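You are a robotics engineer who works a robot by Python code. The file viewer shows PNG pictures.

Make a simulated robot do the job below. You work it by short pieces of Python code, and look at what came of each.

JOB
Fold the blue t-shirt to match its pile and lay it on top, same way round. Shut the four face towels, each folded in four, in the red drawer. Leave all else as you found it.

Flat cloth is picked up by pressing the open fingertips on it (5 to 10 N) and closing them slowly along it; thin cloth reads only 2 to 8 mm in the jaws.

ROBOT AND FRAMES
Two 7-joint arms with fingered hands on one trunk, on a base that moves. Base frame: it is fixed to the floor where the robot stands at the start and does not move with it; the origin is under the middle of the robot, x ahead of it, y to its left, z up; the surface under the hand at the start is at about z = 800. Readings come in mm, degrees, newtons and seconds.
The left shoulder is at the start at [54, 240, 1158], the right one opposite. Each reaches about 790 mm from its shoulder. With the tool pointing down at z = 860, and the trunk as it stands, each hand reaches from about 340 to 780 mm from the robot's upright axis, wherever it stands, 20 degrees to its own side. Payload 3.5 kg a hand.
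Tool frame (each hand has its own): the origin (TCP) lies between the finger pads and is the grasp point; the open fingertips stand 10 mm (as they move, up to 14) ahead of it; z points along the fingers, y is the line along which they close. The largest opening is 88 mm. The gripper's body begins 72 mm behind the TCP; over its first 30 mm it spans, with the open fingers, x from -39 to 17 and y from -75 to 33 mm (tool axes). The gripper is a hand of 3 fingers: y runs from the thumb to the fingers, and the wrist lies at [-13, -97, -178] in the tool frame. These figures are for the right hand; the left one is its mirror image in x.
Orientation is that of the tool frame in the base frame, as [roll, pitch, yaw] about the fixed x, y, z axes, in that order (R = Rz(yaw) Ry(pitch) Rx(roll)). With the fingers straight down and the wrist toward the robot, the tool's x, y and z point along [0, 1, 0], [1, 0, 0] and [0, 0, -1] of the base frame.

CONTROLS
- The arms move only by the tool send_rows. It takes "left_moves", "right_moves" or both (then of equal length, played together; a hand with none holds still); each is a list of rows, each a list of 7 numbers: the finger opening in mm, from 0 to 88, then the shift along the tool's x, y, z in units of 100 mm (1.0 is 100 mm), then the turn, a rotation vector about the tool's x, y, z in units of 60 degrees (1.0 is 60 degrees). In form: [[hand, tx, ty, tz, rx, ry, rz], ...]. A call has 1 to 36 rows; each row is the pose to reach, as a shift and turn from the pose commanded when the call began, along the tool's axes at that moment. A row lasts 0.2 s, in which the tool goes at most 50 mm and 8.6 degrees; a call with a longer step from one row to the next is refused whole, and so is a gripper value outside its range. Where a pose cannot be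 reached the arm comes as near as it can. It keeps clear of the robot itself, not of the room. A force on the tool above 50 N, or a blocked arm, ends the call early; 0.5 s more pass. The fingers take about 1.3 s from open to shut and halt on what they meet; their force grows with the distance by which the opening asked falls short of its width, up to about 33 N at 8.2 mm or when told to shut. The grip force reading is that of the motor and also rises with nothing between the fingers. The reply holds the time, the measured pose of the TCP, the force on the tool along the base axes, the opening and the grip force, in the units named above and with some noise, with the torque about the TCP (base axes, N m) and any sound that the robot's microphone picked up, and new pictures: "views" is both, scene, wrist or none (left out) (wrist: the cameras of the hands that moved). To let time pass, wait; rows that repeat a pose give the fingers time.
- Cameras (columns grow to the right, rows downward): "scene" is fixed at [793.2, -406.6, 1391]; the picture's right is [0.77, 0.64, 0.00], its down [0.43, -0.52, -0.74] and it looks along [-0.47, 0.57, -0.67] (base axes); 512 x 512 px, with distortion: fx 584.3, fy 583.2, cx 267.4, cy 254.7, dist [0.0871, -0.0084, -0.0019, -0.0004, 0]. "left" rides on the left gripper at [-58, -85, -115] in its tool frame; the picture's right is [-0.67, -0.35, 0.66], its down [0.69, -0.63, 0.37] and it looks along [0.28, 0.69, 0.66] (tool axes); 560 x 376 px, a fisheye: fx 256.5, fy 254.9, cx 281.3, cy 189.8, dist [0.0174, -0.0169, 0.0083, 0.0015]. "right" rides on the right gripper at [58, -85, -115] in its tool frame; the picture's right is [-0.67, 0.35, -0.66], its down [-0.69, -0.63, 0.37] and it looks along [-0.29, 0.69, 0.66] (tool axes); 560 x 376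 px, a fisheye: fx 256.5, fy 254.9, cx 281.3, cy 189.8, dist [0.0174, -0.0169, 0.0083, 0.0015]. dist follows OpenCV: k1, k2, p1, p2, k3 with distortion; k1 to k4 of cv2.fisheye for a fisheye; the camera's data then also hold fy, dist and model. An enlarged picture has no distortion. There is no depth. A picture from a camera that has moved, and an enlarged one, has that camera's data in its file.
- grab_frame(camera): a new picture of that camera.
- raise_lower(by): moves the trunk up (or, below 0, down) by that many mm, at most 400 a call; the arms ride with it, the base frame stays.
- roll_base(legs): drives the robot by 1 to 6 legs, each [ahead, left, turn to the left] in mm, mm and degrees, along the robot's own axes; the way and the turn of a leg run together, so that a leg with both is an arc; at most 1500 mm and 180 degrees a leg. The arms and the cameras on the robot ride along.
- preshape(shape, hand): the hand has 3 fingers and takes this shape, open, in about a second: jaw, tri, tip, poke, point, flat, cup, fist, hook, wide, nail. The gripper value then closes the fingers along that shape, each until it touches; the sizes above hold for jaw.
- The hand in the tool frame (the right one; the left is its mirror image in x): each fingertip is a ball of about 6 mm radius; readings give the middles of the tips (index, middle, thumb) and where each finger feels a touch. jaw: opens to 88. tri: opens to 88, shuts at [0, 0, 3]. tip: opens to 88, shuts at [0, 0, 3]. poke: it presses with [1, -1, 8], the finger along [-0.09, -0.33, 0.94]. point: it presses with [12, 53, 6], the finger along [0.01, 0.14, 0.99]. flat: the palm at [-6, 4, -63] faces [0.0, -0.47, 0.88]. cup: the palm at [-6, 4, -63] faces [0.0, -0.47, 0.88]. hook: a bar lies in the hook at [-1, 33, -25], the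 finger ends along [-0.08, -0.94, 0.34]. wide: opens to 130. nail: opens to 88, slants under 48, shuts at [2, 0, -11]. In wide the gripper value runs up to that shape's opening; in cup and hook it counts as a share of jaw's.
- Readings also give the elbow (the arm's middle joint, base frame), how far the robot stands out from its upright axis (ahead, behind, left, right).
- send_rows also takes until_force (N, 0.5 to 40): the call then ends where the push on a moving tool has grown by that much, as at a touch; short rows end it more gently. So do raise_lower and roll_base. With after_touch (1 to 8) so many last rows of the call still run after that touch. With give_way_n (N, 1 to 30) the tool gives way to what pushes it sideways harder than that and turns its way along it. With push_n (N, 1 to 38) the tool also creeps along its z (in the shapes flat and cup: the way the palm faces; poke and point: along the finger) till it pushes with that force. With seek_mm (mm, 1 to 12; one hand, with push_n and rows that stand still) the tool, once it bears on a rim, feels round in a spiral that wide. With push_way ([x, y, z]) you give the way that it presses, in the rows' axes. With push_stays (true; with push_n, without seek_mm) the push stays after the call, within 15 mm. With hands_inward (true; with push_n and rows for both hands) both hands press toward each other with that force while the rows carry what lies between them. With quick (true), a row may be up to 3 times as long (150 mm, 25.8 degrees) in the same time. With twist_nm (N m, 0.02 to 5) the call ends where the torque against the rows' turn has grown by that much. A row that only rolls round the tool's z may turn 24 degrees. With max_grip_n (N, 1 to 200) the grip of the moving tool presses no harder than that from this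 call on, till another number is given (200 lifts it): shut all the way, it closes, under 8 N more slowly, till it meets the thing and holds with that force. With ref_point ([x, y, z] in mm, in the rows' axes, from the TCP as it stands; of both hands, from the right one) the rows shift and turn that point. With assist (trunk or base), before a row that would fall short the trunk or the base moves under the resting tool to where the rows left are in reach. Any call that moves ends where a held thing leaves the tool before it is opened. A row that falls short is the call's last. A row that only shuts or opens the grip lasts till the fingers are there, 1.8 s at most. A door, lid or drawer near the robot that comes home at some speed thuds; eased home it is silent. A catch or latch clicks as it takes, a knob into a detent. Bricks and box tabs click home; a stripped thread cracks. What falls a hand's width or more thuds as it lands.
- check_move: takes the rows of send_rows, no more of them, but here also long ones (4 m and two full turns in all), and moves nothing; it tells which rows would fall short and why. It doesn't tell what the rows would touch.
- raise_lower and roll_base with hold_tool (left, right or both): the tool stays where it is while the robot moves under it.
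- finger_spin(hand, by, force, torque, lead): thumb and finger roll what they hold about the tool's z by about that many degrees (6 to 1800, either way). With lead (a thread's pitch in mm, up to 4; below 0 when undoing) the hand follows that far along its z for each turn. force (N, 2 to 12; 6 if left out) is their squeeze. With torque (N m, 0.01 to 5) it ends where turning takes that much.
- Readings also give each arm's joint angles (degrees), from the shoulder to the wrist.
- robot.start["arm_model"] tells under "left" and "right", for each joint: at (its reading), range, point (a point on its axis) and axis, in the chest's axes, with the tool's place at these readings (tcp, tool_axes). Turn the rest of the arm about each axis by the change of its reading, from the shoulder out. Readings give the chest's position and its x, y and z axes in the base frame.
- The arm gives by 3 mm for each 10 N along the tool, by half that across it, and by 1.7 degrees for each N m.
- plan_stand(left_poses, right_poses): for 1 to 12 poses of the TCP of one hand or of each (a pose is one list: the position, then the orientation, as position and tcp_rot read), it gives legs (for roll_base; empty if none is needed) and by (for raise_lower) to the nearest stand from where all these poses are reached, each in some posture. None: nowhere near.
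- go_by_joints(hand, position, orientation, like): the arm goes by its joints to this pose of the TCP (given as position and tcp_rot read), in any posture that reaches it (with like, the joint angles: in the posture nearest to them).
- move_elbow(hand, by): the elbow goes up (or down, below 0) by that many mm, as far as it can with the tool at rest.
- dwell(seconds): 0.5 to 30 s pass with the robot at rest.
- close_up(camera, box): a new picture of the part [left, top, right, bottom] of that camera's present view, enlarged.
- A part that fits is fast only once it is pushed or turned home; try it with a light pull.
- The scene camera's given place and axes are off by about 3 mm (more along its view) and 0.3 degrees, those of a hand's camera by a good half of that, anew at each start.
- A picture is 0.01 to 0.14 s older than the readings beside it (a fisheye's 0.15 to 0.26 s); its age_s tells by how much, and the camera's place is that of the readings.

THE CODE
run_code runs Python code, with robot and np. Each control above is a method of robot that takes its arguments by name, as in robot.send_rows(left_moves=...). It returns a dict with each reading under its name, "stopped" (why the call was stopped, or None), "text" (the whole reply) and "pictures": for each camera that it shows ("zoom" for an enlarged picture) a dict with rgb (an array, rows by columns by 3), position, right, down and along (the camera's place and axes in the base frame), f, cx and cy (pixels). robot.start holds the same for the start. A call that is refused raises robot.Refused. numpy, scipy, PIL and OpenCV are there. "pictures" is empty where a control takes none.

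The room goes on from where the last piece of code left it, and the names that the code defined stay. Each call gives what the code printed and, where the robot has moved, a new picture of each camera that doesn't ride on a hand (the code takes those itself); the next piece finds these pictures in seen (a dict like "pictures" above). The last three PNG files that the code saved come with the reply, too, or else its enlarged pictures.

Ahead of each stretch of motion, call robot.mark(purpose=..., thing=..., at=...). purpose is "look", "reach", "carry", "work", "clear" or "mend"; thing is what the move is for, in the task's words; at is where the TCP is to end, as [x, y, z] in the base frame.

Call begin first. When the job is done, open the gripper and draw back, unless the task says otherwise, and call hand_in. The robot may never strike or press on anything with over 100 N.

Request:
begin()

```text
The code runs in /workdir/runs/start0.
t: 0.0
left_position: [396.8, 246.7, 938.0]
left_tcp_rot: [180.0, -0.1, 90.0]
left_ft_force: [0.0, 0.0, 0.0]
left_wrist_torque: [0.0, 0.0, 0.0]
left_opening: 87.6
left_finger_force: 0.0
left_shape: jaw
left_fingertips: [[-5.1, 48.2, 1.6], [9.5, 49.7, 3.0], [0.0, -50.2, 0.9]]
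left_joint angles: [19.7, 9.2, 7.2, 141.8, 79.4, -159.8, 76.6]
left_elbow: [147.0, 284.0, 874.0]
right_position: [533.1, -130.5, 955.5]
right_tcp_rot: [-179.9, 0.2, 90.2]
right_ft_force: [0.0, 0.0, 0.0]
right_wrist_torque: [0.0, 0.0, 0.0]
right_opening: 87.6
right_finger_force: 0.0
right_shape: jaw
right_fingertips: [[5.5, 49.7, 2.6], [-9.4, 50.0, 3.0], [-0.1, -49.4, 0.8]]
right_joint angles: [100.3, 57.8, -96.8, 111.7, -144.7, 73.4, -111.4]
right_elbow: [323.0, -388.0, 1238.0]
trunk travel left (down, up): [-238.0, 216.0]
robot x, y, heading: [-4.0, 1.0, -0.2]
stands out: [600.0, 230.0, 340.0, 460.0]
chest position: [10.8, -0.1, 1161.9]
chest axes: [[0.9919, 0.0, -0.1271], [0.0, 1.0, 0.0], [0.1271, 0.0, 0.9919]]
at 0 s; pictures: scene
```

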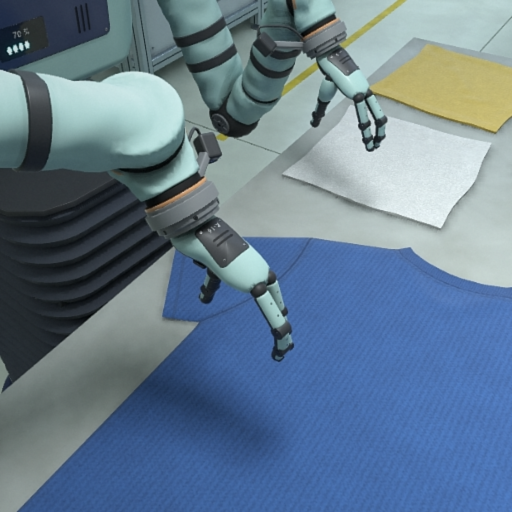

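```python
from PIL import Image
import json
print(robot.start.keys())
print(robot.start['arm_model'])
for c in ['scene','left','right']:
    r=robot.grab_frame(camera=c)
    p=r['pictures'][c]
    Image.fromarray(p['rgb']).resize((p['rgb'].shape[1]*2,p['rgb'].shape[0]*2),Image.LANCZOS).save(f'{c}.png')
    print({k:v for k,v in p.items() if k!='rgb'})
print(r['text'])
```

```text
dict_keys(['stopped', 'text', 't', 'left_position', 'left_tcp_rot', 'left_ft_force', 'left_wrist_torque', 'left_opening', 'left_finger_force', 'left_shape', 'left_fingertips', 'left_joint angles', 'left_elbow', 'right_position', 'right_tcp_rot', 'right_ft_force', 'right_wrist_torque', 'right_opening', 'right_finger_force', 'right_shape', 'right_fingertips', 'right_joint angles', 'right_elbow', 'trunk travel left (down, up)', 'robot x, y, heading', 'stands out', 'chest position', 'chest axes', 'pictures', 'arm_model'])
{'left': {'at': [19.72, 9.23, 7.22, 141.84, 79.39, -159.78, 76.57], 'range': [[-66.0, 170.0], [-23.0, 147.0], [-147.0, 147.0], [2.0, 144.0], [-164.0, 164.0], [-164.0, 164.0], [-172.0, 172.0]], 'point': [[36.6, 173.1, 0.9], [43.4, 240.1, 2.0], [73.8, 253.0, -82.1], [171.9, 283.9, -268.3], [228.0, 278.2, -190.7], [289.3, 259.3, -7.2], [327.8, 259.3, -46.5]], 'axis': [[0.0008, -0.9554, -0.2955], [0.9405, -0.0997, 0.325], [-0.3368, -0.1432, 0.9306], [0.0723, -0.9894, -0.126], [-0.3153, 0.0972, -0.944], [-0.9515, -0.201, -0.2328], [-0.7001, -0.001, 0.714]], 'slides': [False, False, False, False, False, False, False], 'tcp': [408.4, 246.8, -171.1], 'tool_axes': [[-0.0003, 1.0, 0.0012], [0.9916, 0.0001, 0.1294], [0.1294, 0.0012, -0.9916]]}, 'right': {'at': [100.33, 57.77, -96.76, 111.74, -144.7, 73.36, -111.42], 'range': [[-66.0, 170.0], [-23.0, 147.0], [-147.0, 147.0], [2.0, 144.0], [-164.0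, 164.0], [-164.0, 164.0], [-172.0, 172.0]], 'point': [[36.6, -173.0, 0.9], [56.2, -233.4, 23.4], [123.6, -285.9, 52.7], [299.9, -387.6, 114.7], [357.5, -314.6, 91.3], [422.4, -142.6, 28.0], [460.9, -142.7, -11.3]], 'axis': [[-0.0008, -0.9553, 0.2956], [0.1819, -0.2908, -0.9393], [0.7463, -0.5812, 0.3244], [-0.1053, 0.3782, 0.9197], [0.334, 0.8846, -0.3255], [-0.2272, 0.3117, -0.9226], [0.6993, -0.0015, -0.7148]], 'slides': [False, False, False, False, False, False, False], 'tcp': [541.3, -130.4, -136.0], 'tool_axes': [[-0.0022, 1.0, -0.0043], [0.9917, 0.0027, 0.1283], [0.1283, -0.004, -0.9917]]}}
{'position': array([ 793.2, -406.6, 1391. ]), 'right': array([0.7705, 0.6374, 0.    ]), 'down': array([ 0.4295, -0.5191, -0.739 ]), 'along': array([-0.471 ,  0.5694, -0.6738]), 'f': 584.3, 'cx': 267.4, 'cy': 254.7, 'fy': 583.2, 'dist': array([ 0.0871, -0.0084, -0.0019, -0.0004,  0.    ]), 'model': 'radial', 'age_s': 0.097}
{'position': array([ 311.6,  188. , 1053.4]), 'right': array([-0.3482, -0.6702, -0.6555]), 'down': array([-0.6307,  0.6847, -0.365 ]), 'along': array([ 0.6935,  0.2864, -0.6611]), 'f': 256.5, 'cx': 281.3, 'cy': 189.8, 'fy': 254.9, 'dist': array([ 0.0174, -0.0169,  0.0083,  0.0015]), 'model': 'fisheye', 'age_s': 0.172}
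{'position': array([ 447.7,  -72.4, 1070.3]), 'right': array([ 0.3525, -0.6654,  0.658 ]), 'down': array([-0.6274, -0.6898, -0.3615]), 'along': array([ 0.6943, -0.2854, -0.6606]), 'f': 256.5, 'cx': 281.3, 'cy': 189.8, 'fy': 254.9, 'dist': array([ 0.0174, -0.0169,  0.0083,  0.0015]), 'model': 'fisheye', 'age_s': 0.199}
taken
at 0 s; pictures: scene.png, left.png, right.png
```

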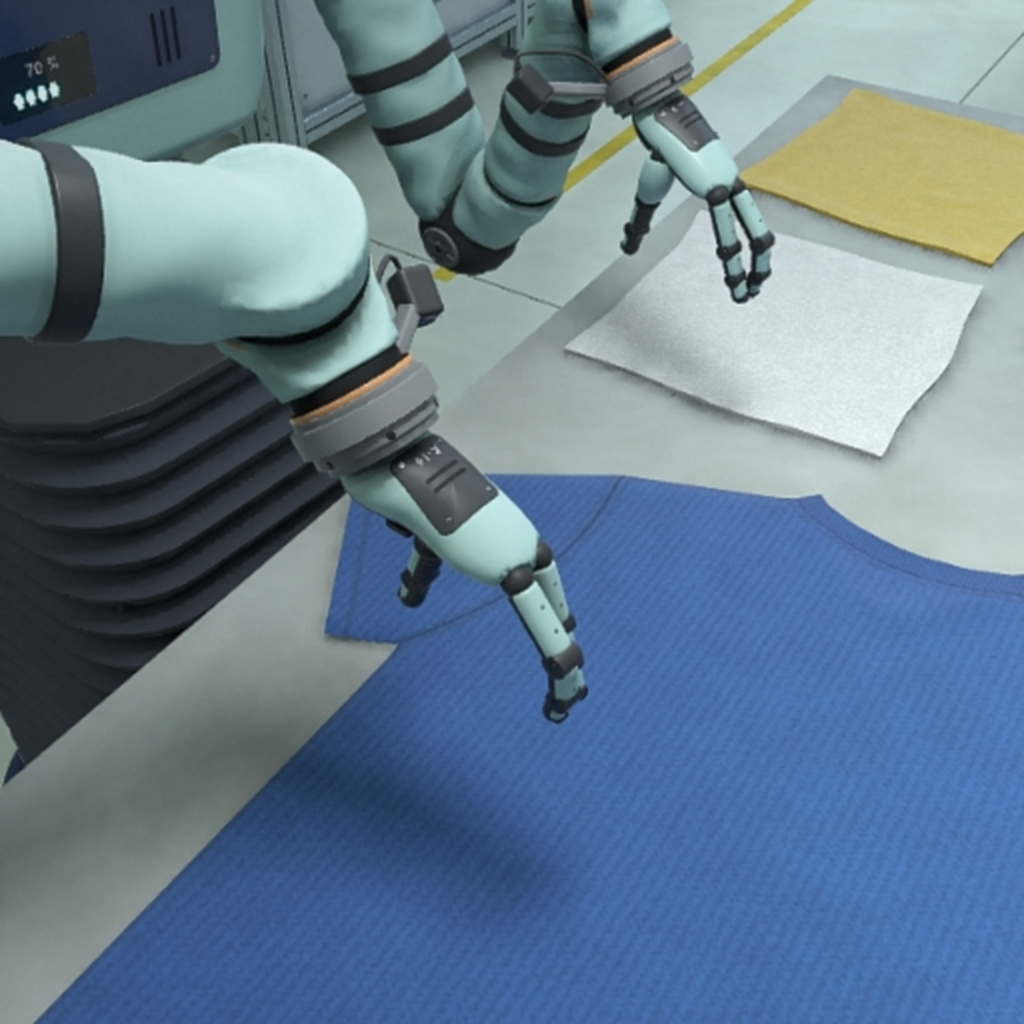

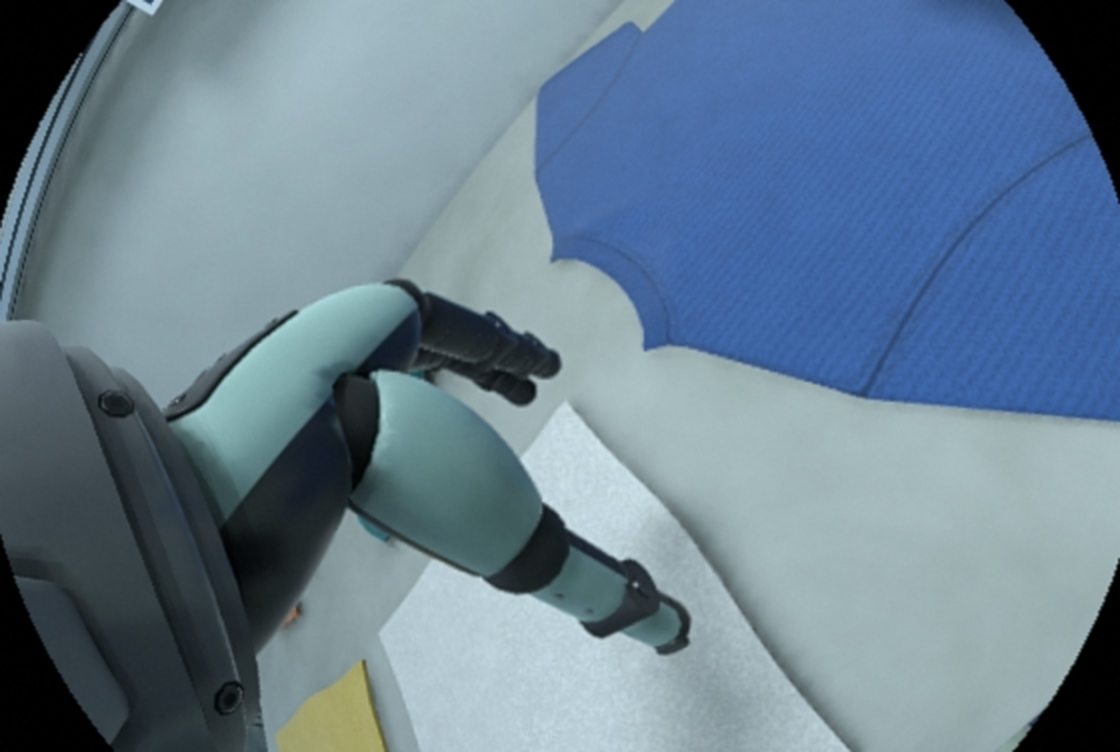

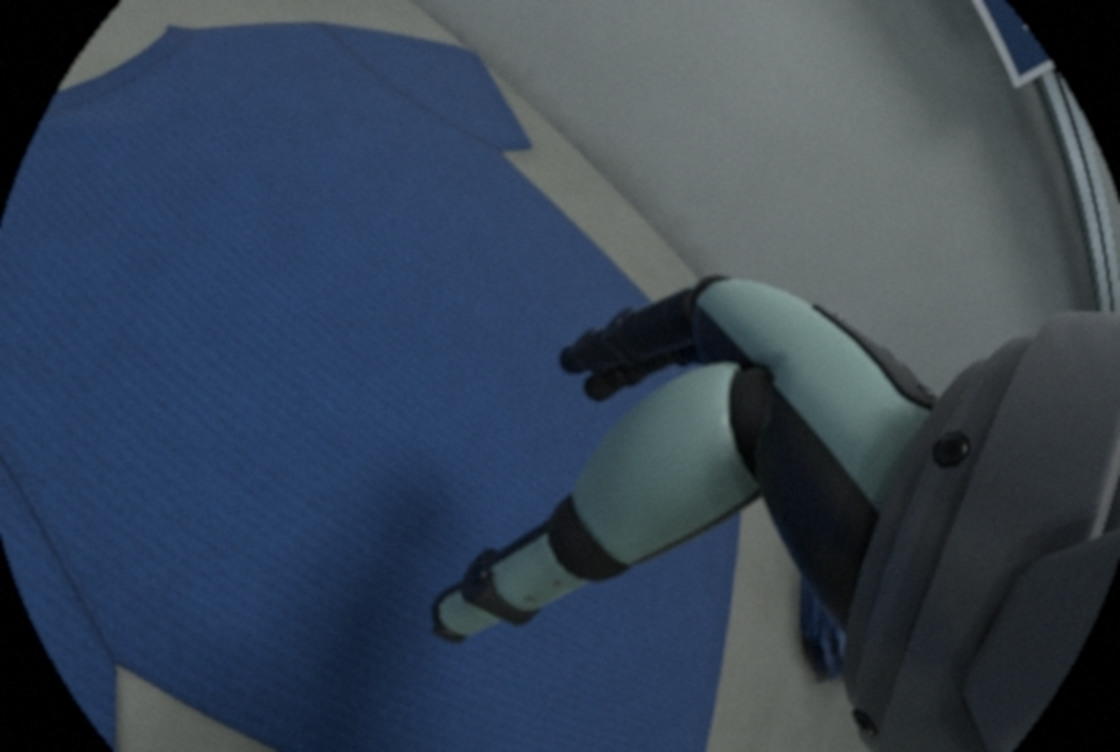

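```python
import cv2
from scipy.spatial.transform import Rotation as Rot
from PIL import ImageDraw
def proj(p,P):
    P=np.asarray(P,float); d=P-p['position']
    x=d@p['right']; y=d@p['down']; z=d@p['along']
    fy=p.get('fy',p['f']); m=p.get('model',None)
    if m=='fisheye':
        r=np.hypot(x,y); th=np.arctan2(r,z); k=p['dist']
        td=th*(1+k[0]*th**2+k[1]*th**4+k[2]*th**6+k[3]*th**8)
        s=td/np.maximum(r,1e-9)
        u=p['f']*x*s+p['cx']; v=fy*y*s+p['cy']; ok=th<1.12
    else:
        zz=np.where(z>1,z,1); a=x/zz;b=y/zz; r2=a*a+b*b
        ok=(z>1)&(r2<1.5)
        if m is not None and 'dist' in p:
            k1,k2,p1,p2,k3=p['dist']; q=1+k1*r2+k2*r2**2+k3*r2**3
            a,b=a*q+2*p1*a*b+p2*(r2+2*a*a), b*q+p1*(r2+2*b*b)+2*p2*a*b
        u=p['f']*a+p['cx']; v=fy*b+p['cy']
    return u,v,ok
def ray(p,u,v):
    fy=p.get('fy',p['f']); m=p.get('model',None)
    K=np.array([[p['f'],0,p['cx']],[0,fy,p['cy']],[0,0,1.]])
    if m=='fisheye':
        a=(u-p['cx'])/p['f']; b=(v-p['cy'])/fy; td=np.hypot(a,b); th=td;k=p['dist']
        for _ in range(30): th=td/(1+k[0]*th**2+k[1]*th**4+k[2]*th**6+k[3]*th**8)
        s=np.sin(th)/max(td,1e-9); d=np.array([a*s,b*s,np.cos(th)])
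    elif m is not None and 'dist' in p:
        a,b=cv2.undistortPoints(np.array([[[u,v]]],float),K,np.array(p['dist']))[0,0]; d=np.array([a,b,1])
    else: d=np.array([(u-p['cx'])/p['f'],(v-p['cy'])/fy,1])
    w=d[0]*p['right']+d[1]*p['down']+d[2]*p['along']
    return w/np.linalg.norm(w)
def hit(p,u,v,z=800):
    w=ray(p,u,v); return p['position']+w*(z-p['position'][2])/w[2]
def tri(obs):
    A=np.zeros((3,3));b=np.zeros(3)
    for p,u,v in obs:
        w=ray(p,u,v); M=np.eye(3)-np.outer(w,w); A+=M;b+=M@p['position']
    X=np.linalg.solve(A,b)
    return X,[round(float(np.linalg.norm(np.cross(X-p['position'],ray(p,u,v)))),1) for p,u,v in obs]
def ortho(p,x0,x1,y0,y1,z=800,s=1.0,grid=100,gain=1.0):
    # picture: up=+x, left=+y
    xs=np.arange(x1,x0,-1/s); ys=np.arange(y1,y0,-1/s)
    X,Y=np.meshgrid(xs,ys,indexing='ij')
    u,v,ok=proj(p,np.stack([X,Y,np.full_like(X,z)],-1))
    im=cv2.remap(p['rgb'],u.astype('f4'),v.astype('f4'),cv2.INTER_CUBIC)
    im[~ok]=0
    im=np.clip(im*float(gain),0,255).astype('u1')
    I=Image.fromarray(im)
    if grid:
        D=ImageDraw.Draw(I,'RGBA')
        for x in range(int(np.ceil(x0/grid))*grid,int(x1)+1,grid):
            D.line([(0,(x1-x)*s),(I.width,(x1-x)*s)],fill=(255,0,0,70)); D.text((2,(x1-x)*s),str(x),fill=(255,255,0,255))
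        for y in range(int(np.ceil(y0/grid))*grid,int(y1)+1,grid):
            D.line([((y1-y)*s,0),((y1-y)*s,I.height)],fill=(255,0,0,70)); D.text(((y1-y)*s+2,2),str(y),fill=(255,255,0,255))
    return I
def grab(c): return robot.grab_frame(camera=c)['pictures'][c]
def show(p,name,k=2,gain=1.0):
    im=np.clip(p['rgb']*float(gain),0,255).astype('u1')
    Image.fromarray(im).resize((int(im.shape[1]*k),int(im.shape[0]*k)),Image.LANCZOS).save(name)
S0,L0,R0=grab('scene'),grab('left'),grab('right')
ortho(S0,100,1100,-600,1000,s=0.8).save('a.png')
ortho(L0,100,1200,-600,1200,s=0.7).save('b.png')
ortho(R0,100,1200,-1400,400,s=0.7,gain=1.5).save('c.png')
print(tri([(S0,410.5,247.5),(L0,322.5,175)]))
print(tri([(S0,441,228),(L0,283,200.5)]))
print(tri([(S0,198.5,322),(R0,58.5,332)]))
print(tri([(L0,277,130),(R0,84,13)]))
```

```text
(array([538.32581062, 235.50777914, 804.66768225]), [2.1, 2.1])
(array([553.284077  , 301.88677251, 807.78084595]), [1.9, 1.9])
(array([398.46649208, -70.27941104, 804.75480633]), [1.1, 1.1])
(array([684.66707174, 246.88585888, 806.08948438]), [0.3, 0.3])
at 0 s; pictures: a.png, b.png, c.png
```

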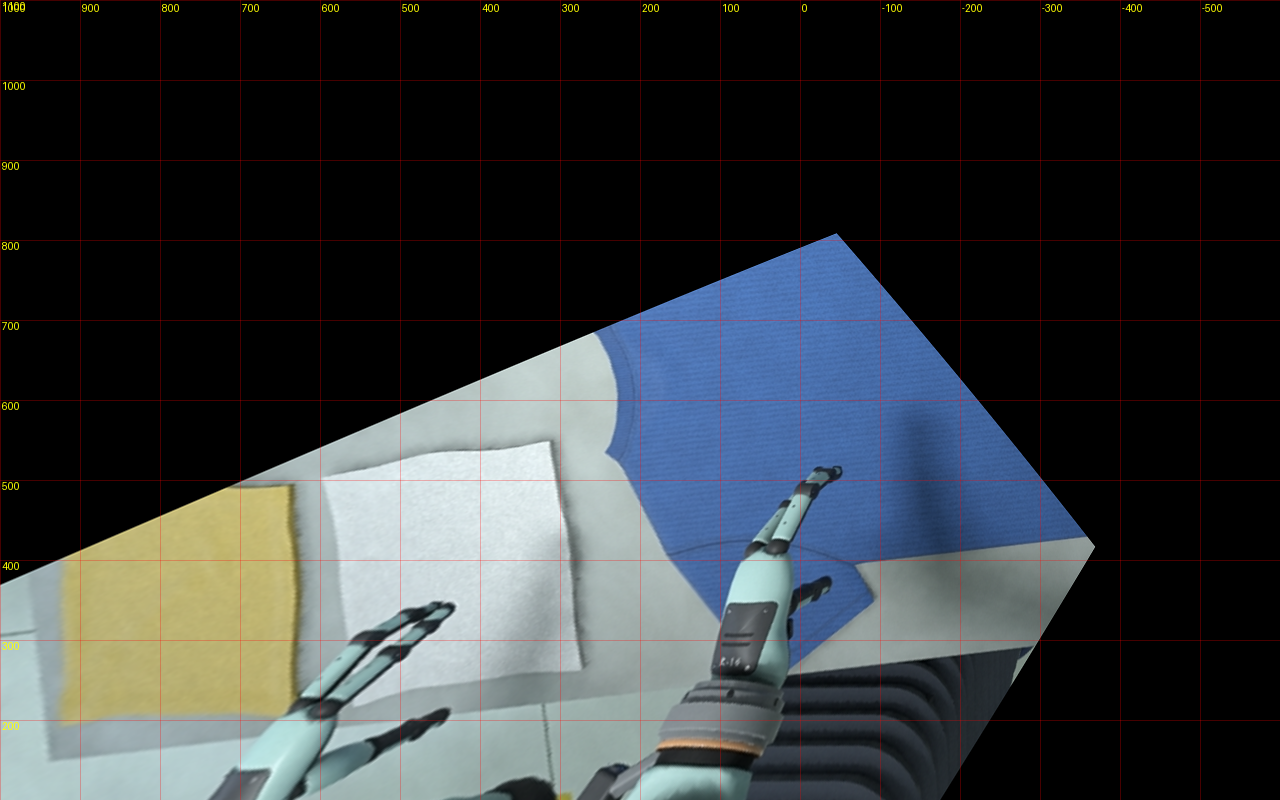

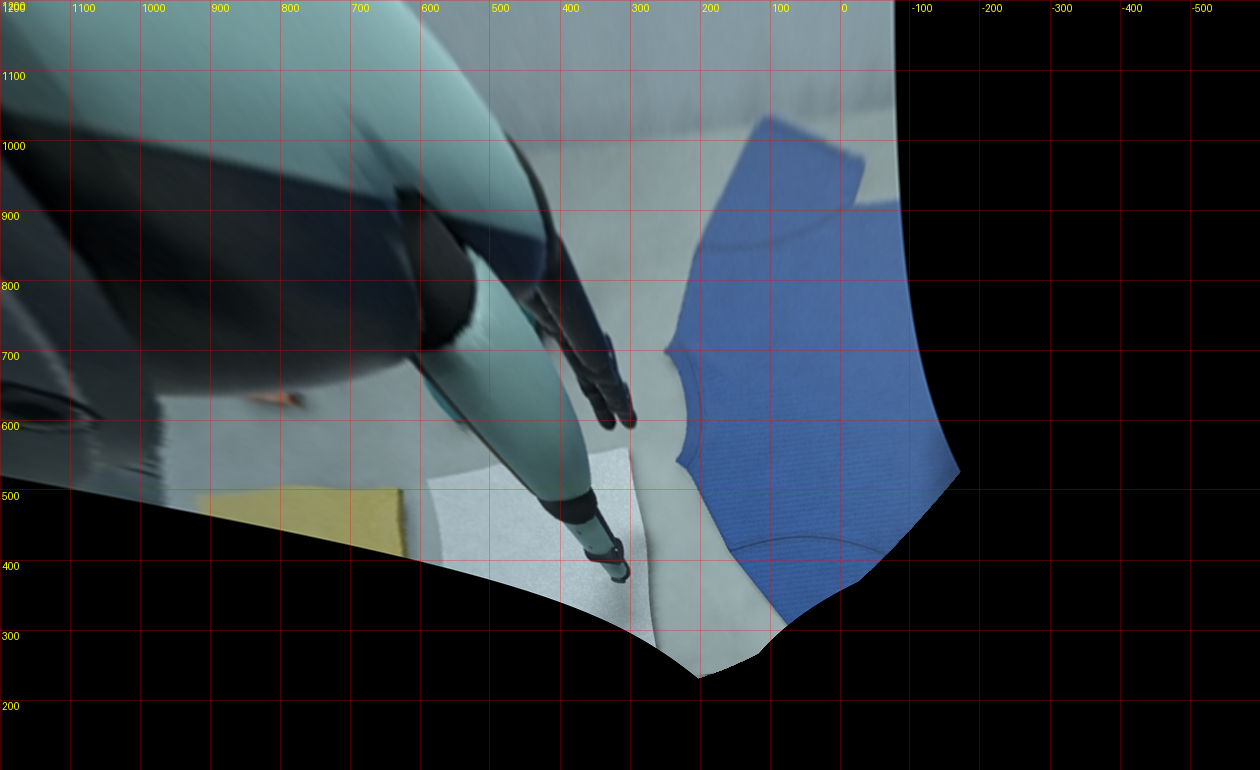

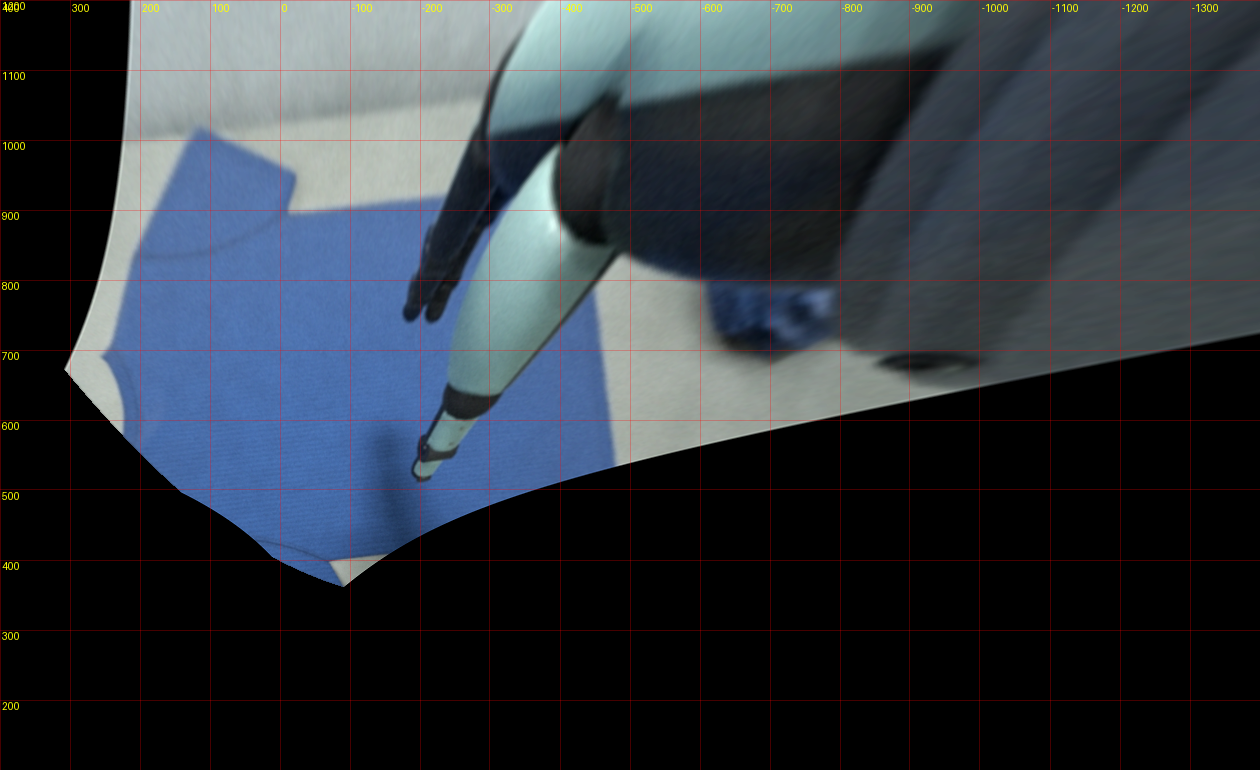

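```python
def Rm(rpy): return Rot.from_euler('xyz',rpy,degrees=True).as_matrix()
def rpy(R): return Rot.from_matrix(R).as_euler('xyz',degrees=True)
def Rz(a): return Rot.from_euler('z',a,degrees=True).as_matrix()
def Ry(a): return Rot.from_euler('y',a,degrees=True).as_matrix()
def Rx(a): return Rot.from_euler('x',a,degrees=True).as_matrix()
RD=Rm([180,0,90])
def ori(yaw=0,fwd=0,side=0):
    # fwd>0: fingers lean away from the wrist side (ahead); side>0: fingers lean to the left
    return Rz(yaw)@Ry(-fwd)@Rx(side)@RD
st=robot.start
CAM={}
for h,p in (('left',L0),('right',R0)):
    R=Rm(st[h+'_tcp_rot']); t=np.array(st[h+'_position'])
    CAM[h]=dict(position=R.T@(p['position']-t),right=R.T@p['right'],down=R.T@p['down'],along=R.T@p['along'])
def simcam(h,pos,R):
    p=dict(L0 if h=='left' else R0); c=CAM[h]
    p['position']=np.array(pos)+R@c['position']
    for k in('right','down','along'): p[k]=R@c[k]
    return p
def cover(h,pos,R,name):
    p=simcam(h,pos,R)
    ortho(p,-100,1200,-1600,1400,s=0.4).save(name)
cover('right',[480,-520,1200],ori(-55,-10),'a.png')
cover('left',[380,480,1200],ori(50,-10),'b.png')
def rel(p0,R0_,p,R,g):
    d=R0_.T@(np.array(p,float)-p0)/100; rv=Rot.from_matrix(R0_.T@R).as_rotvec(degrees=True)/60
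    return [float(g)]+[float(x) for x in d]+[float(x) for x in rv]
for h,pos,R in (('right',[480,-520,1200],ori(-55,-10)),('left',[380,480,1200],ori(50,-10))):
    r=robot.check_move(**{h+'_moves':[rel(np.array(st[h+'_position']),Rm(st[h+'_tcp_rot']),pos,R,88)]})
    print(r['text'])
print(robot.plan_stand(left_poses=[[1000,110,803,180,0,90]],right_poses=[[930,-440,803,180,0,90]])['text'])
print(robot.plan_stand(left_poses=[[850,200,803,180,0,90]],right_poses=[[930,-440,803,180,0,90]])['text'])
```

```text
every row is in reach
right fingertips at the last pose, as now bent (base frame): [[510.0, -556.0, 1191.0], [499.0, -565.0, 1190.0], [450.0, -479.0, 1209.0]]
every row is in reach
left fingertips at the last pose, as now bent (base frame): [[413.0, 514.0, 1191.0], [403.0, 523.0, 1190.0], [347.0, 442.0, 1209.0]]
legs: None
by: None
legs: [[225.0, -300.0, 0.0]]
by: -100.0
at 0 s; pictures: scene, a.png, b.png
```

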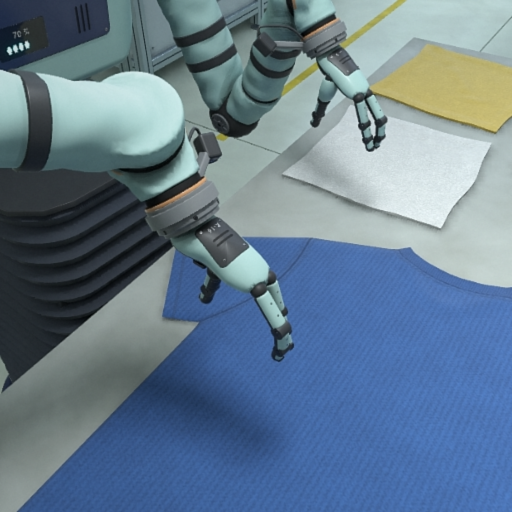

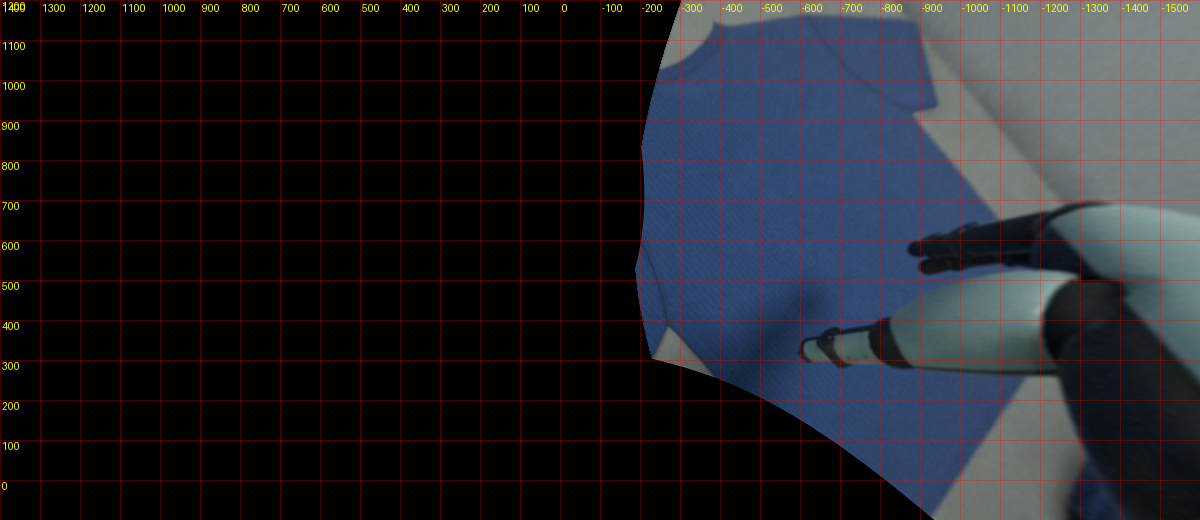

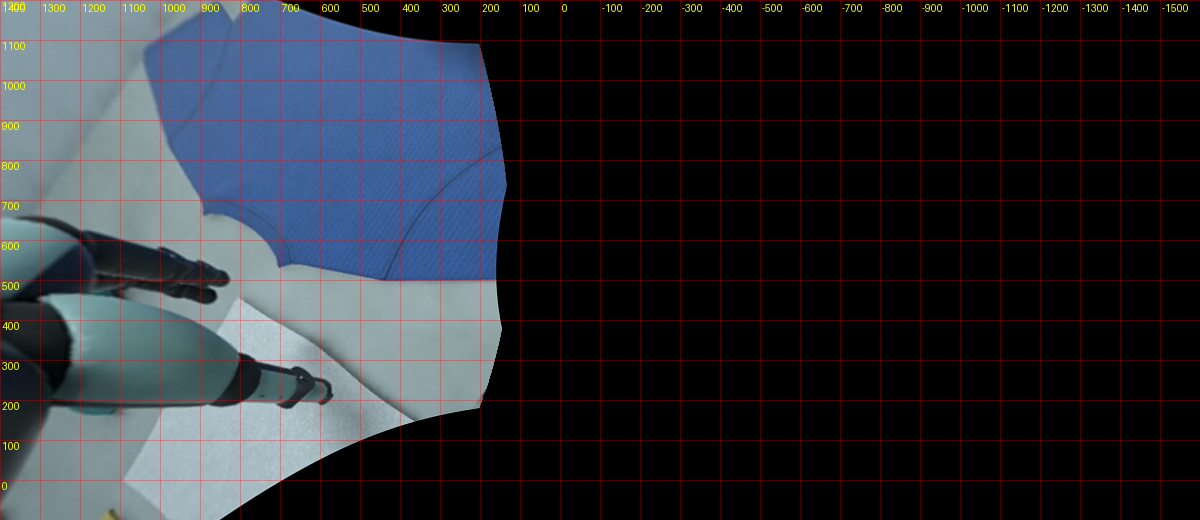

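```python
from scipy.spatial.transform import Slerp
ST=dict(robot.start)
def upd(r):
    for k,v in r.items():
        if k not in('pictures','text'): ST[k]=v
    return r
def pose(h): return np.array(ST[h+'_position'],float),Rm(ST[h+'_tcp_rot'])
CMD={h:pose(h) for h in('left','right')}; GR={'left':88.,'right':88.}
def sync(h=None):
    for k in ([h] if h else ['left','right']): CMD[k]=pose(k)
def brief(r):
    s=f"t={r.get('t')} stop={r.get('stopped')}"
    for h in('left','right'):
        if h+'_position' in r: s+=f"\n {h[0].upper()} p={r[h+'_position']} rot={r[h+'_tcp_rot']} F={r[h+'_ft_force']} open={r[h+'_opening']} gf={r[h+'_finger_force']}"
    known=('t:','left_','right_','trunk','robot x','stands','chest')
    ex=[l for l in r['text'].split('\n') if not l.startswith(known) or 'touch' in l]
    print(s+('\n '+'\n '.join(ex) if ex else ''))
def dense(h,wps,smooth=0):
    # wps: list of (pos,R,grip); returns dense samples
    P=[CMD[h][0]]+[np.array(w[0],float) for w in wps]
    Rs=[CMD[h][1]]; G=[GR[h]]
    for w in wps:
        Rs.append(w[1] if len(w)>1 and w[1] is not None else Rs[-1]); G.append(w[2] if len(w)>2 and w[2] is not None else G[-1])
    n=len(P); t=np.linspace(0,n-1,(n-1)*60+1)
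    PP=np.stack([np.interp(t,range(n),[p[i] for p in P]) for i in range(3)],1)
    RR=Slerp(range(n),Rot.from_matrix(np.array(Rs)))(t); GG=np.interp(t,range(n),G)
    if smooth and n>2:
        Q=PP.copy()
        for k in range(1,n-1):
            a=np.linalg.norm(P[k]-P[k-1]); b=np.linalg.norm(P[k+1]-P[k])
            if a<1 or b<1: continue
            ia=int(min(30,60*smooth/a)); ib=int(min(30,60*smooth/b))
            if ia<1 or ib<1: continue
            A=PP[k*60-ia];B=PP[k*60+ib]
            u=np.concatenate([np.linspace(0,.5,ia+1),np.linspace(.5,1,ib+1)[1:]])[:,None]
            Q[k*60-ia:k*60+ib+1]=(1-u)**2*A+2*u*(1-u)*P[k]+u**2*B
        PP=Q
    return PP,RR,GG
def plan(left=None,right=None,v=42,w=7.5,smooth=40,ease=True,hold=0):
    D={h:dense(h,x,smooth) for h,x in(('left',left),('right',right)) if x}
    cost=None
    for h,(PP,RR,GG) in D.items():
        c=np.maximum(np.linalg.norm(np.diff(PP,axis=0),axis=1)/v,np.degrees((RR[:-1].inv()*RR[1:]).magnitude())/w)
        c=np.maximum(c,np.abs(np.diff(GG))/14)+1e-6
        cost=c if cost is None else np.maximum(cost,c)
    s=np.concatenate([[0],np.cumsum(cost)]); T=s[-1]
    n=int(np.ceil(T+(1.0 if ease and T>2 else 0))); wts=np.ones(max(n,1))
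    if ease and T>2: wts[0]=wts[-1]=0.5
    q=np.cumsum(wts)/wts.sum()*T
    idx=np.interp(q,s,np.arange(len(s)))
    out={}
    for h,(PP,RR,GG) in D.items():
        sl=Slerp(np.arange(len(PP)),RR); L=[]
        for i in idx:
            i=min(i,len(PP)-1)
            L.append((np.array([np.interp(i,np.arange(len(PP)),PP[:,k]) for k in range(3)]),sl(i).as_matrix(),float(np.clip(np.interp(i,np.arange(len(GG)),GG),0,130))))
        out[h]=L+[L[-1]]*hold
    return out
def rows(pl,a=0,b=None):
    return {h+'_moves':[rel(CMD[h][0],CMD[h][1],*x) for x in L[a:b]] for h,L in pl.items()}
def chk(pl):
    n=len(next(iter(pl.values()))); k=int(np.ceil(n/36))
    p2={h:L[::-1][::k][::-1] for h,L in pl.items()}
    r=robot.check_move(**rows(p2)); t='\n'.join(l for l in r['text'].split('\n') if 'fingertips at the last' not in l)
    return t
def run(pl,quiet=False,**kw):
    n=len(next(iter(pl.values()))); k=int(np.ceil(n/36)); m=int(np.ceil(n/k))
    for a in range(0,n,m):
        r=upd(robot.send_rows(**rows(pl,a,a+m),**kw))
        bad=False
        for h,L in pl.items():
            e=L[min(a+m,n)-1]; CMD[h]=(e[0],e[1]); GR[h]=e[2]
            p,R=pose(h)
            if r['stopped'] or 'push_n' in kw or 'give_way_n' in kw: sync(h)
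            elif np.linalg.norm(p-e[0])>6: print('OFF',h,np.round(p-e[0],1)); bad=True
        if r['stopped'] or bad: break
    if not quiet: brief(r)
    return r
def go(left=None,right=None,v=42,w=7.5,smooth=40,ease=True,hold=0,quiet=False,**kw):
    pl=plan(left,right,v,w,smooth,ease,hold)
    t=chk(pl)
    if not t.startswith('every row is in reach') and 'assist' not in kw:
        raise RuntimeError('NOT MOVED: '+t)
    return run(pl,quiet,**kw)
robot.mark(purpose='look',thing='the pile, the face towels and the red drawer',at=[480,-520,1200])
r=go(left=[([380,480,1200],ori(55,-10))],right=[([480,-520,1200],ori(-60,-10))])
L1,R1=grab('left'),grab('right')
show(L1,'a.png');show(R1,'b.png',gain=1.5)
```

```text
t=3.9 stop=None
 L p=[378.4, 480.1, 1201.6] rot=[-170.0, 0.2, 145.0] F=[-0.7, -0.5, 0.2] open=87.6 gf=0.1
 R p=[478.5, -520.2, 1201.3] rot=[-170.1, -0.1, 30.0] F=[0.7, 1.3, -2.2] open=87.6 gf=0.0
 left joints allow a turn about the tool's z of: [90.0, -50.0]
 right joints allow a turn about the tool's z of: [70.0, -20.0]
at 4 s; pictures: scene, a.png, b.png
```

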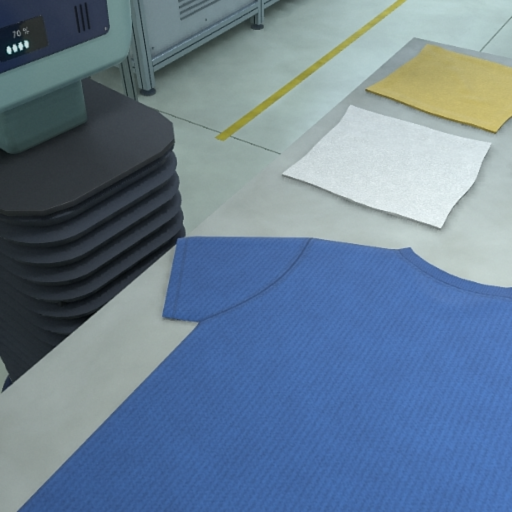

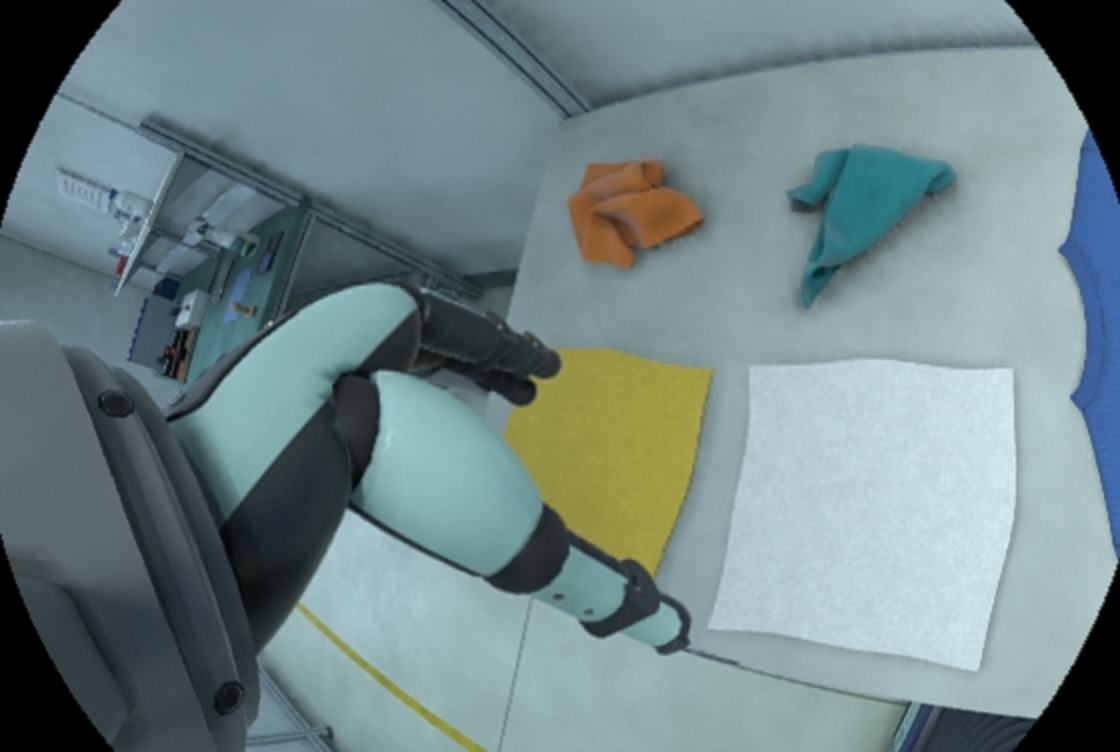

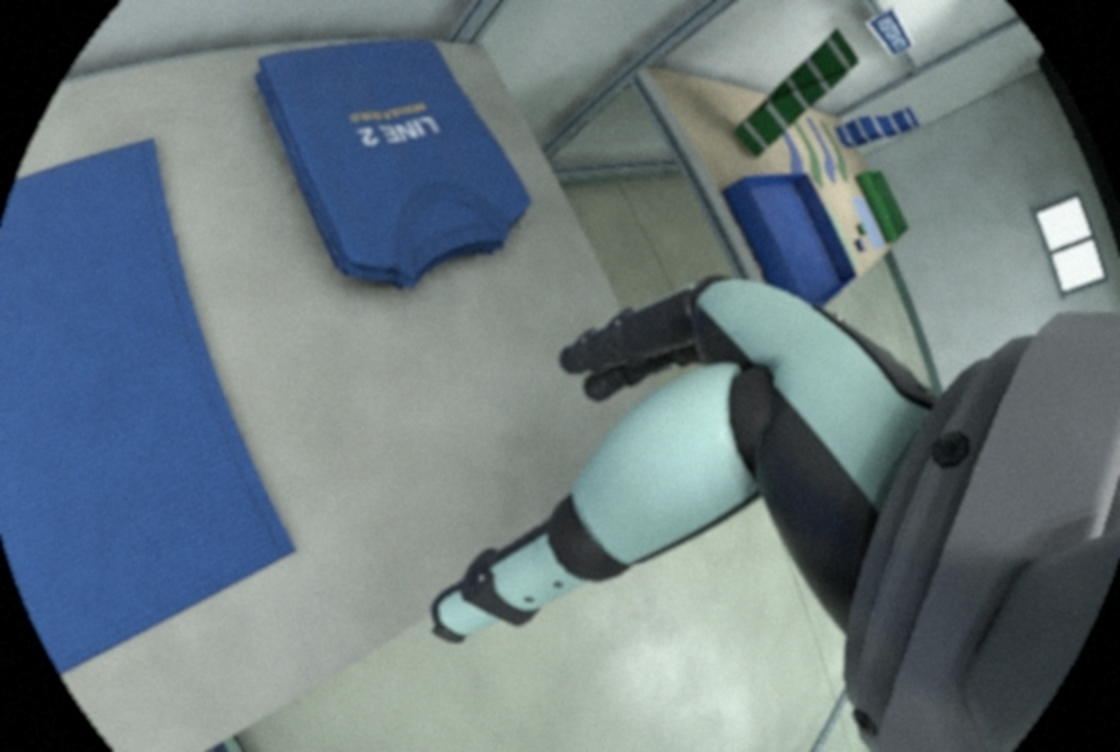

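```python
S1=grab('scene')
ortho(L1,100,1100,100,1100,z=803,s=1.0).save('a.png')
ortho(R1,200,1200,-1100,-100,z=803,s=1.0,gain=1.5).save('b.png')
z=robot.close_up(camera='right',box=[110,5,280,155])['pictures']['zoom']
print({k:v for k,v in z.items() if k!='rgb'},z['rgb'].shape)
Z1=z
show(z,'c.png',k=2,gain=1.6)
```

```text
{'position': array([ 496. , -435.9, 1329.1]), 'right': array([-0.3514, -0.73  ,  0.5863]), 'down': array([-0.9354,  0.2468, -0.2534]), 'along': array([ 0.0404, -0.6375, -0.7695]), 'f': 561.6, 'cx': 562.6, 'cy': 623.9, 'age_s': 0.195} (560, 560, 3)
at 4 s; pictures: a.png, b.png, c.png
```

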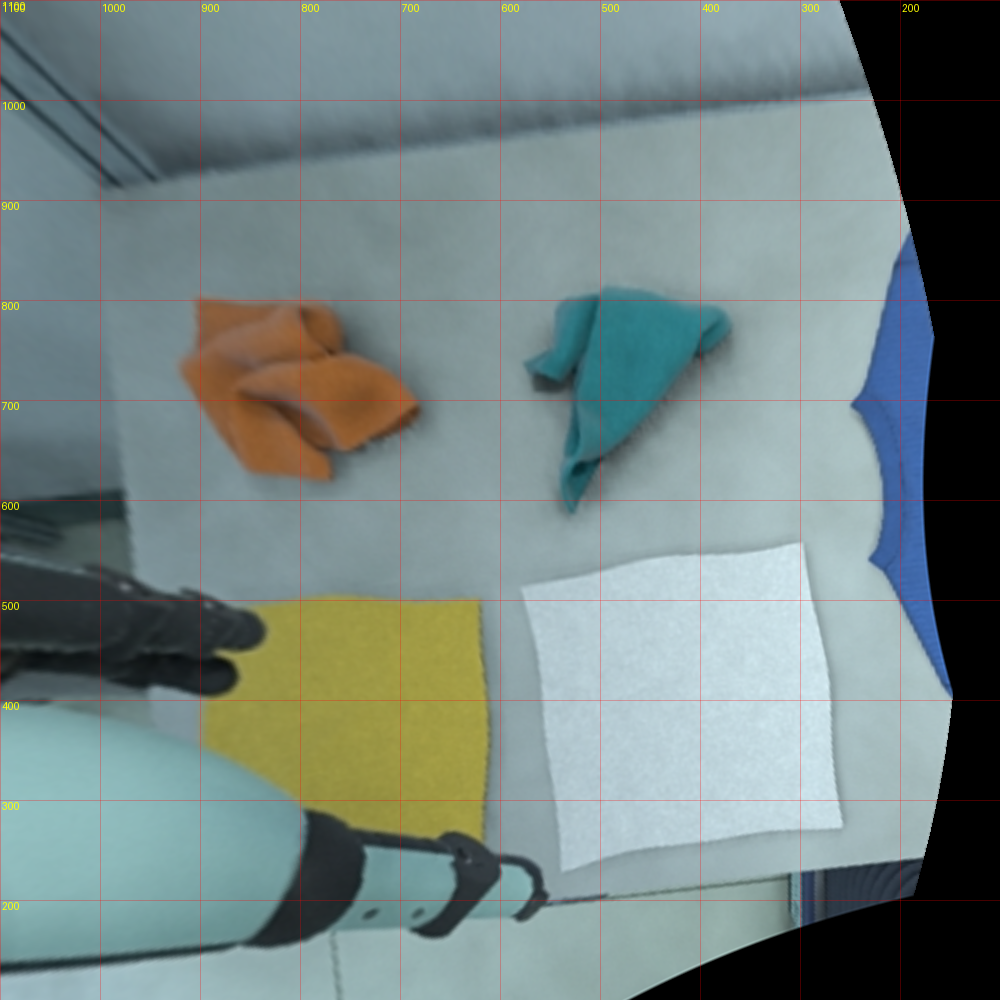

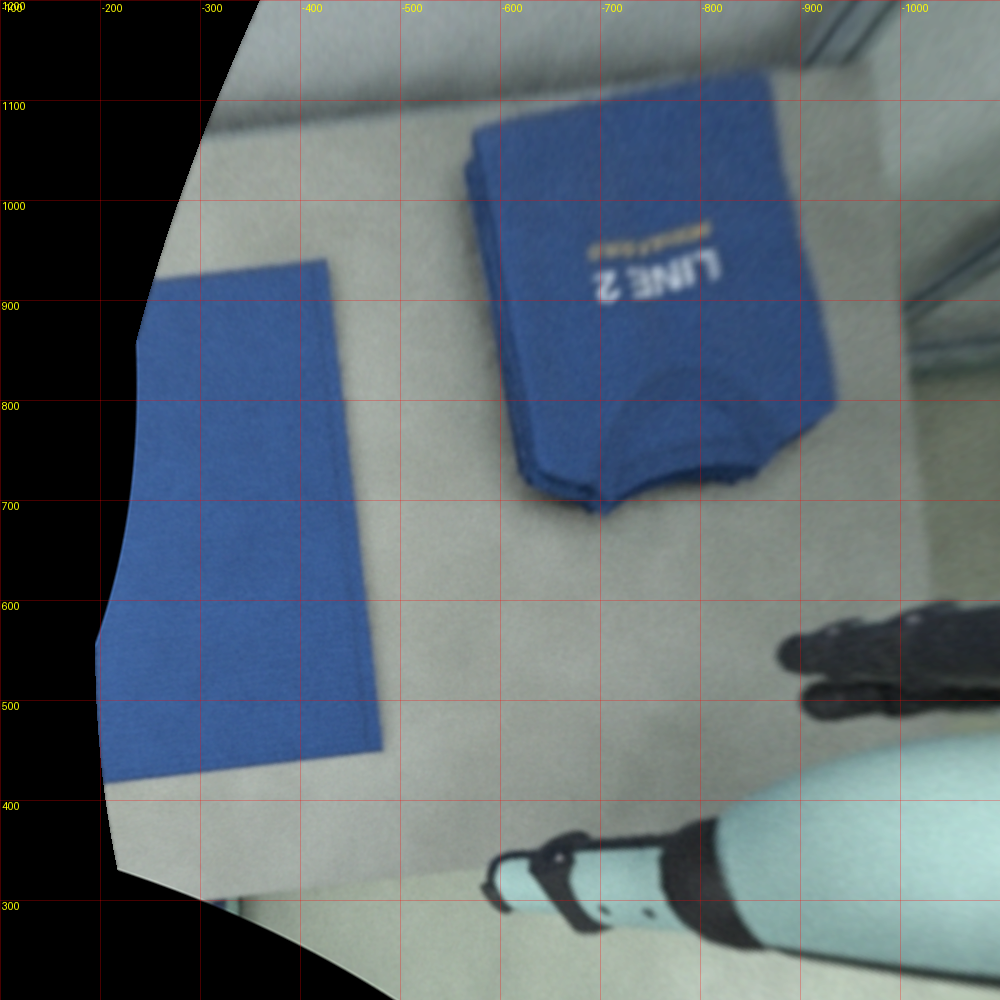

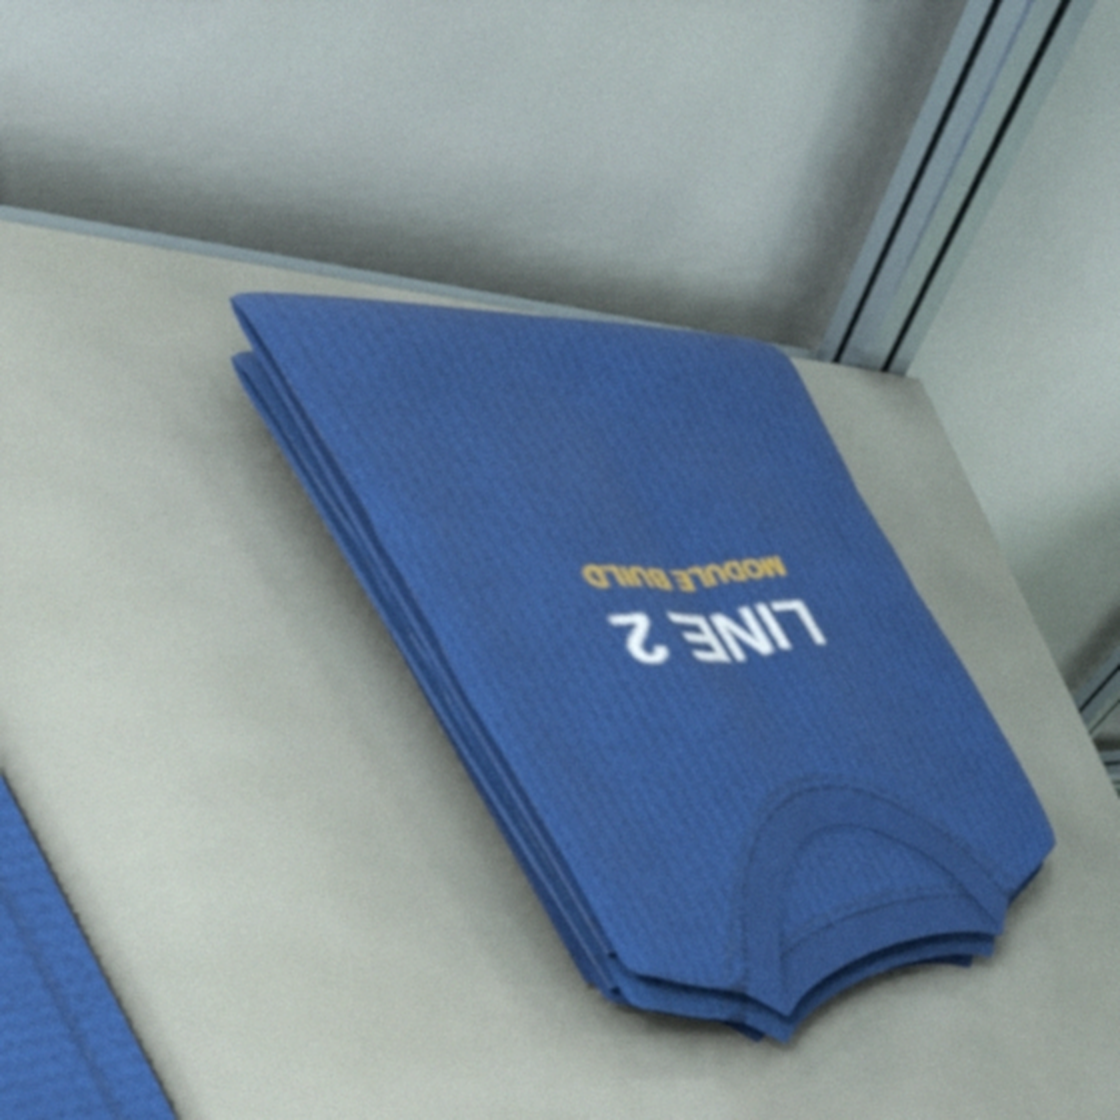

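```python
z=robot.close_up(camera='left',box=[320,280,440,375])['pictures']['zoom']; show(z,'a.png',k=1.5,gain=1.2)
z=robot.close_up(camera='left',box=[270,60,365,155])['pictures']['zoom']; show(z,'b.png',k=1.8,gain=1.3); ZO=z
z=robot.close_up(camera='left',box=[385,60,485,160])['pictures']['zoom']; show(z,'c.png',k=1.8,gain=1.3); ZT=z
```

```text
at 4 s; pictures: a.png, b.png, c.png
```

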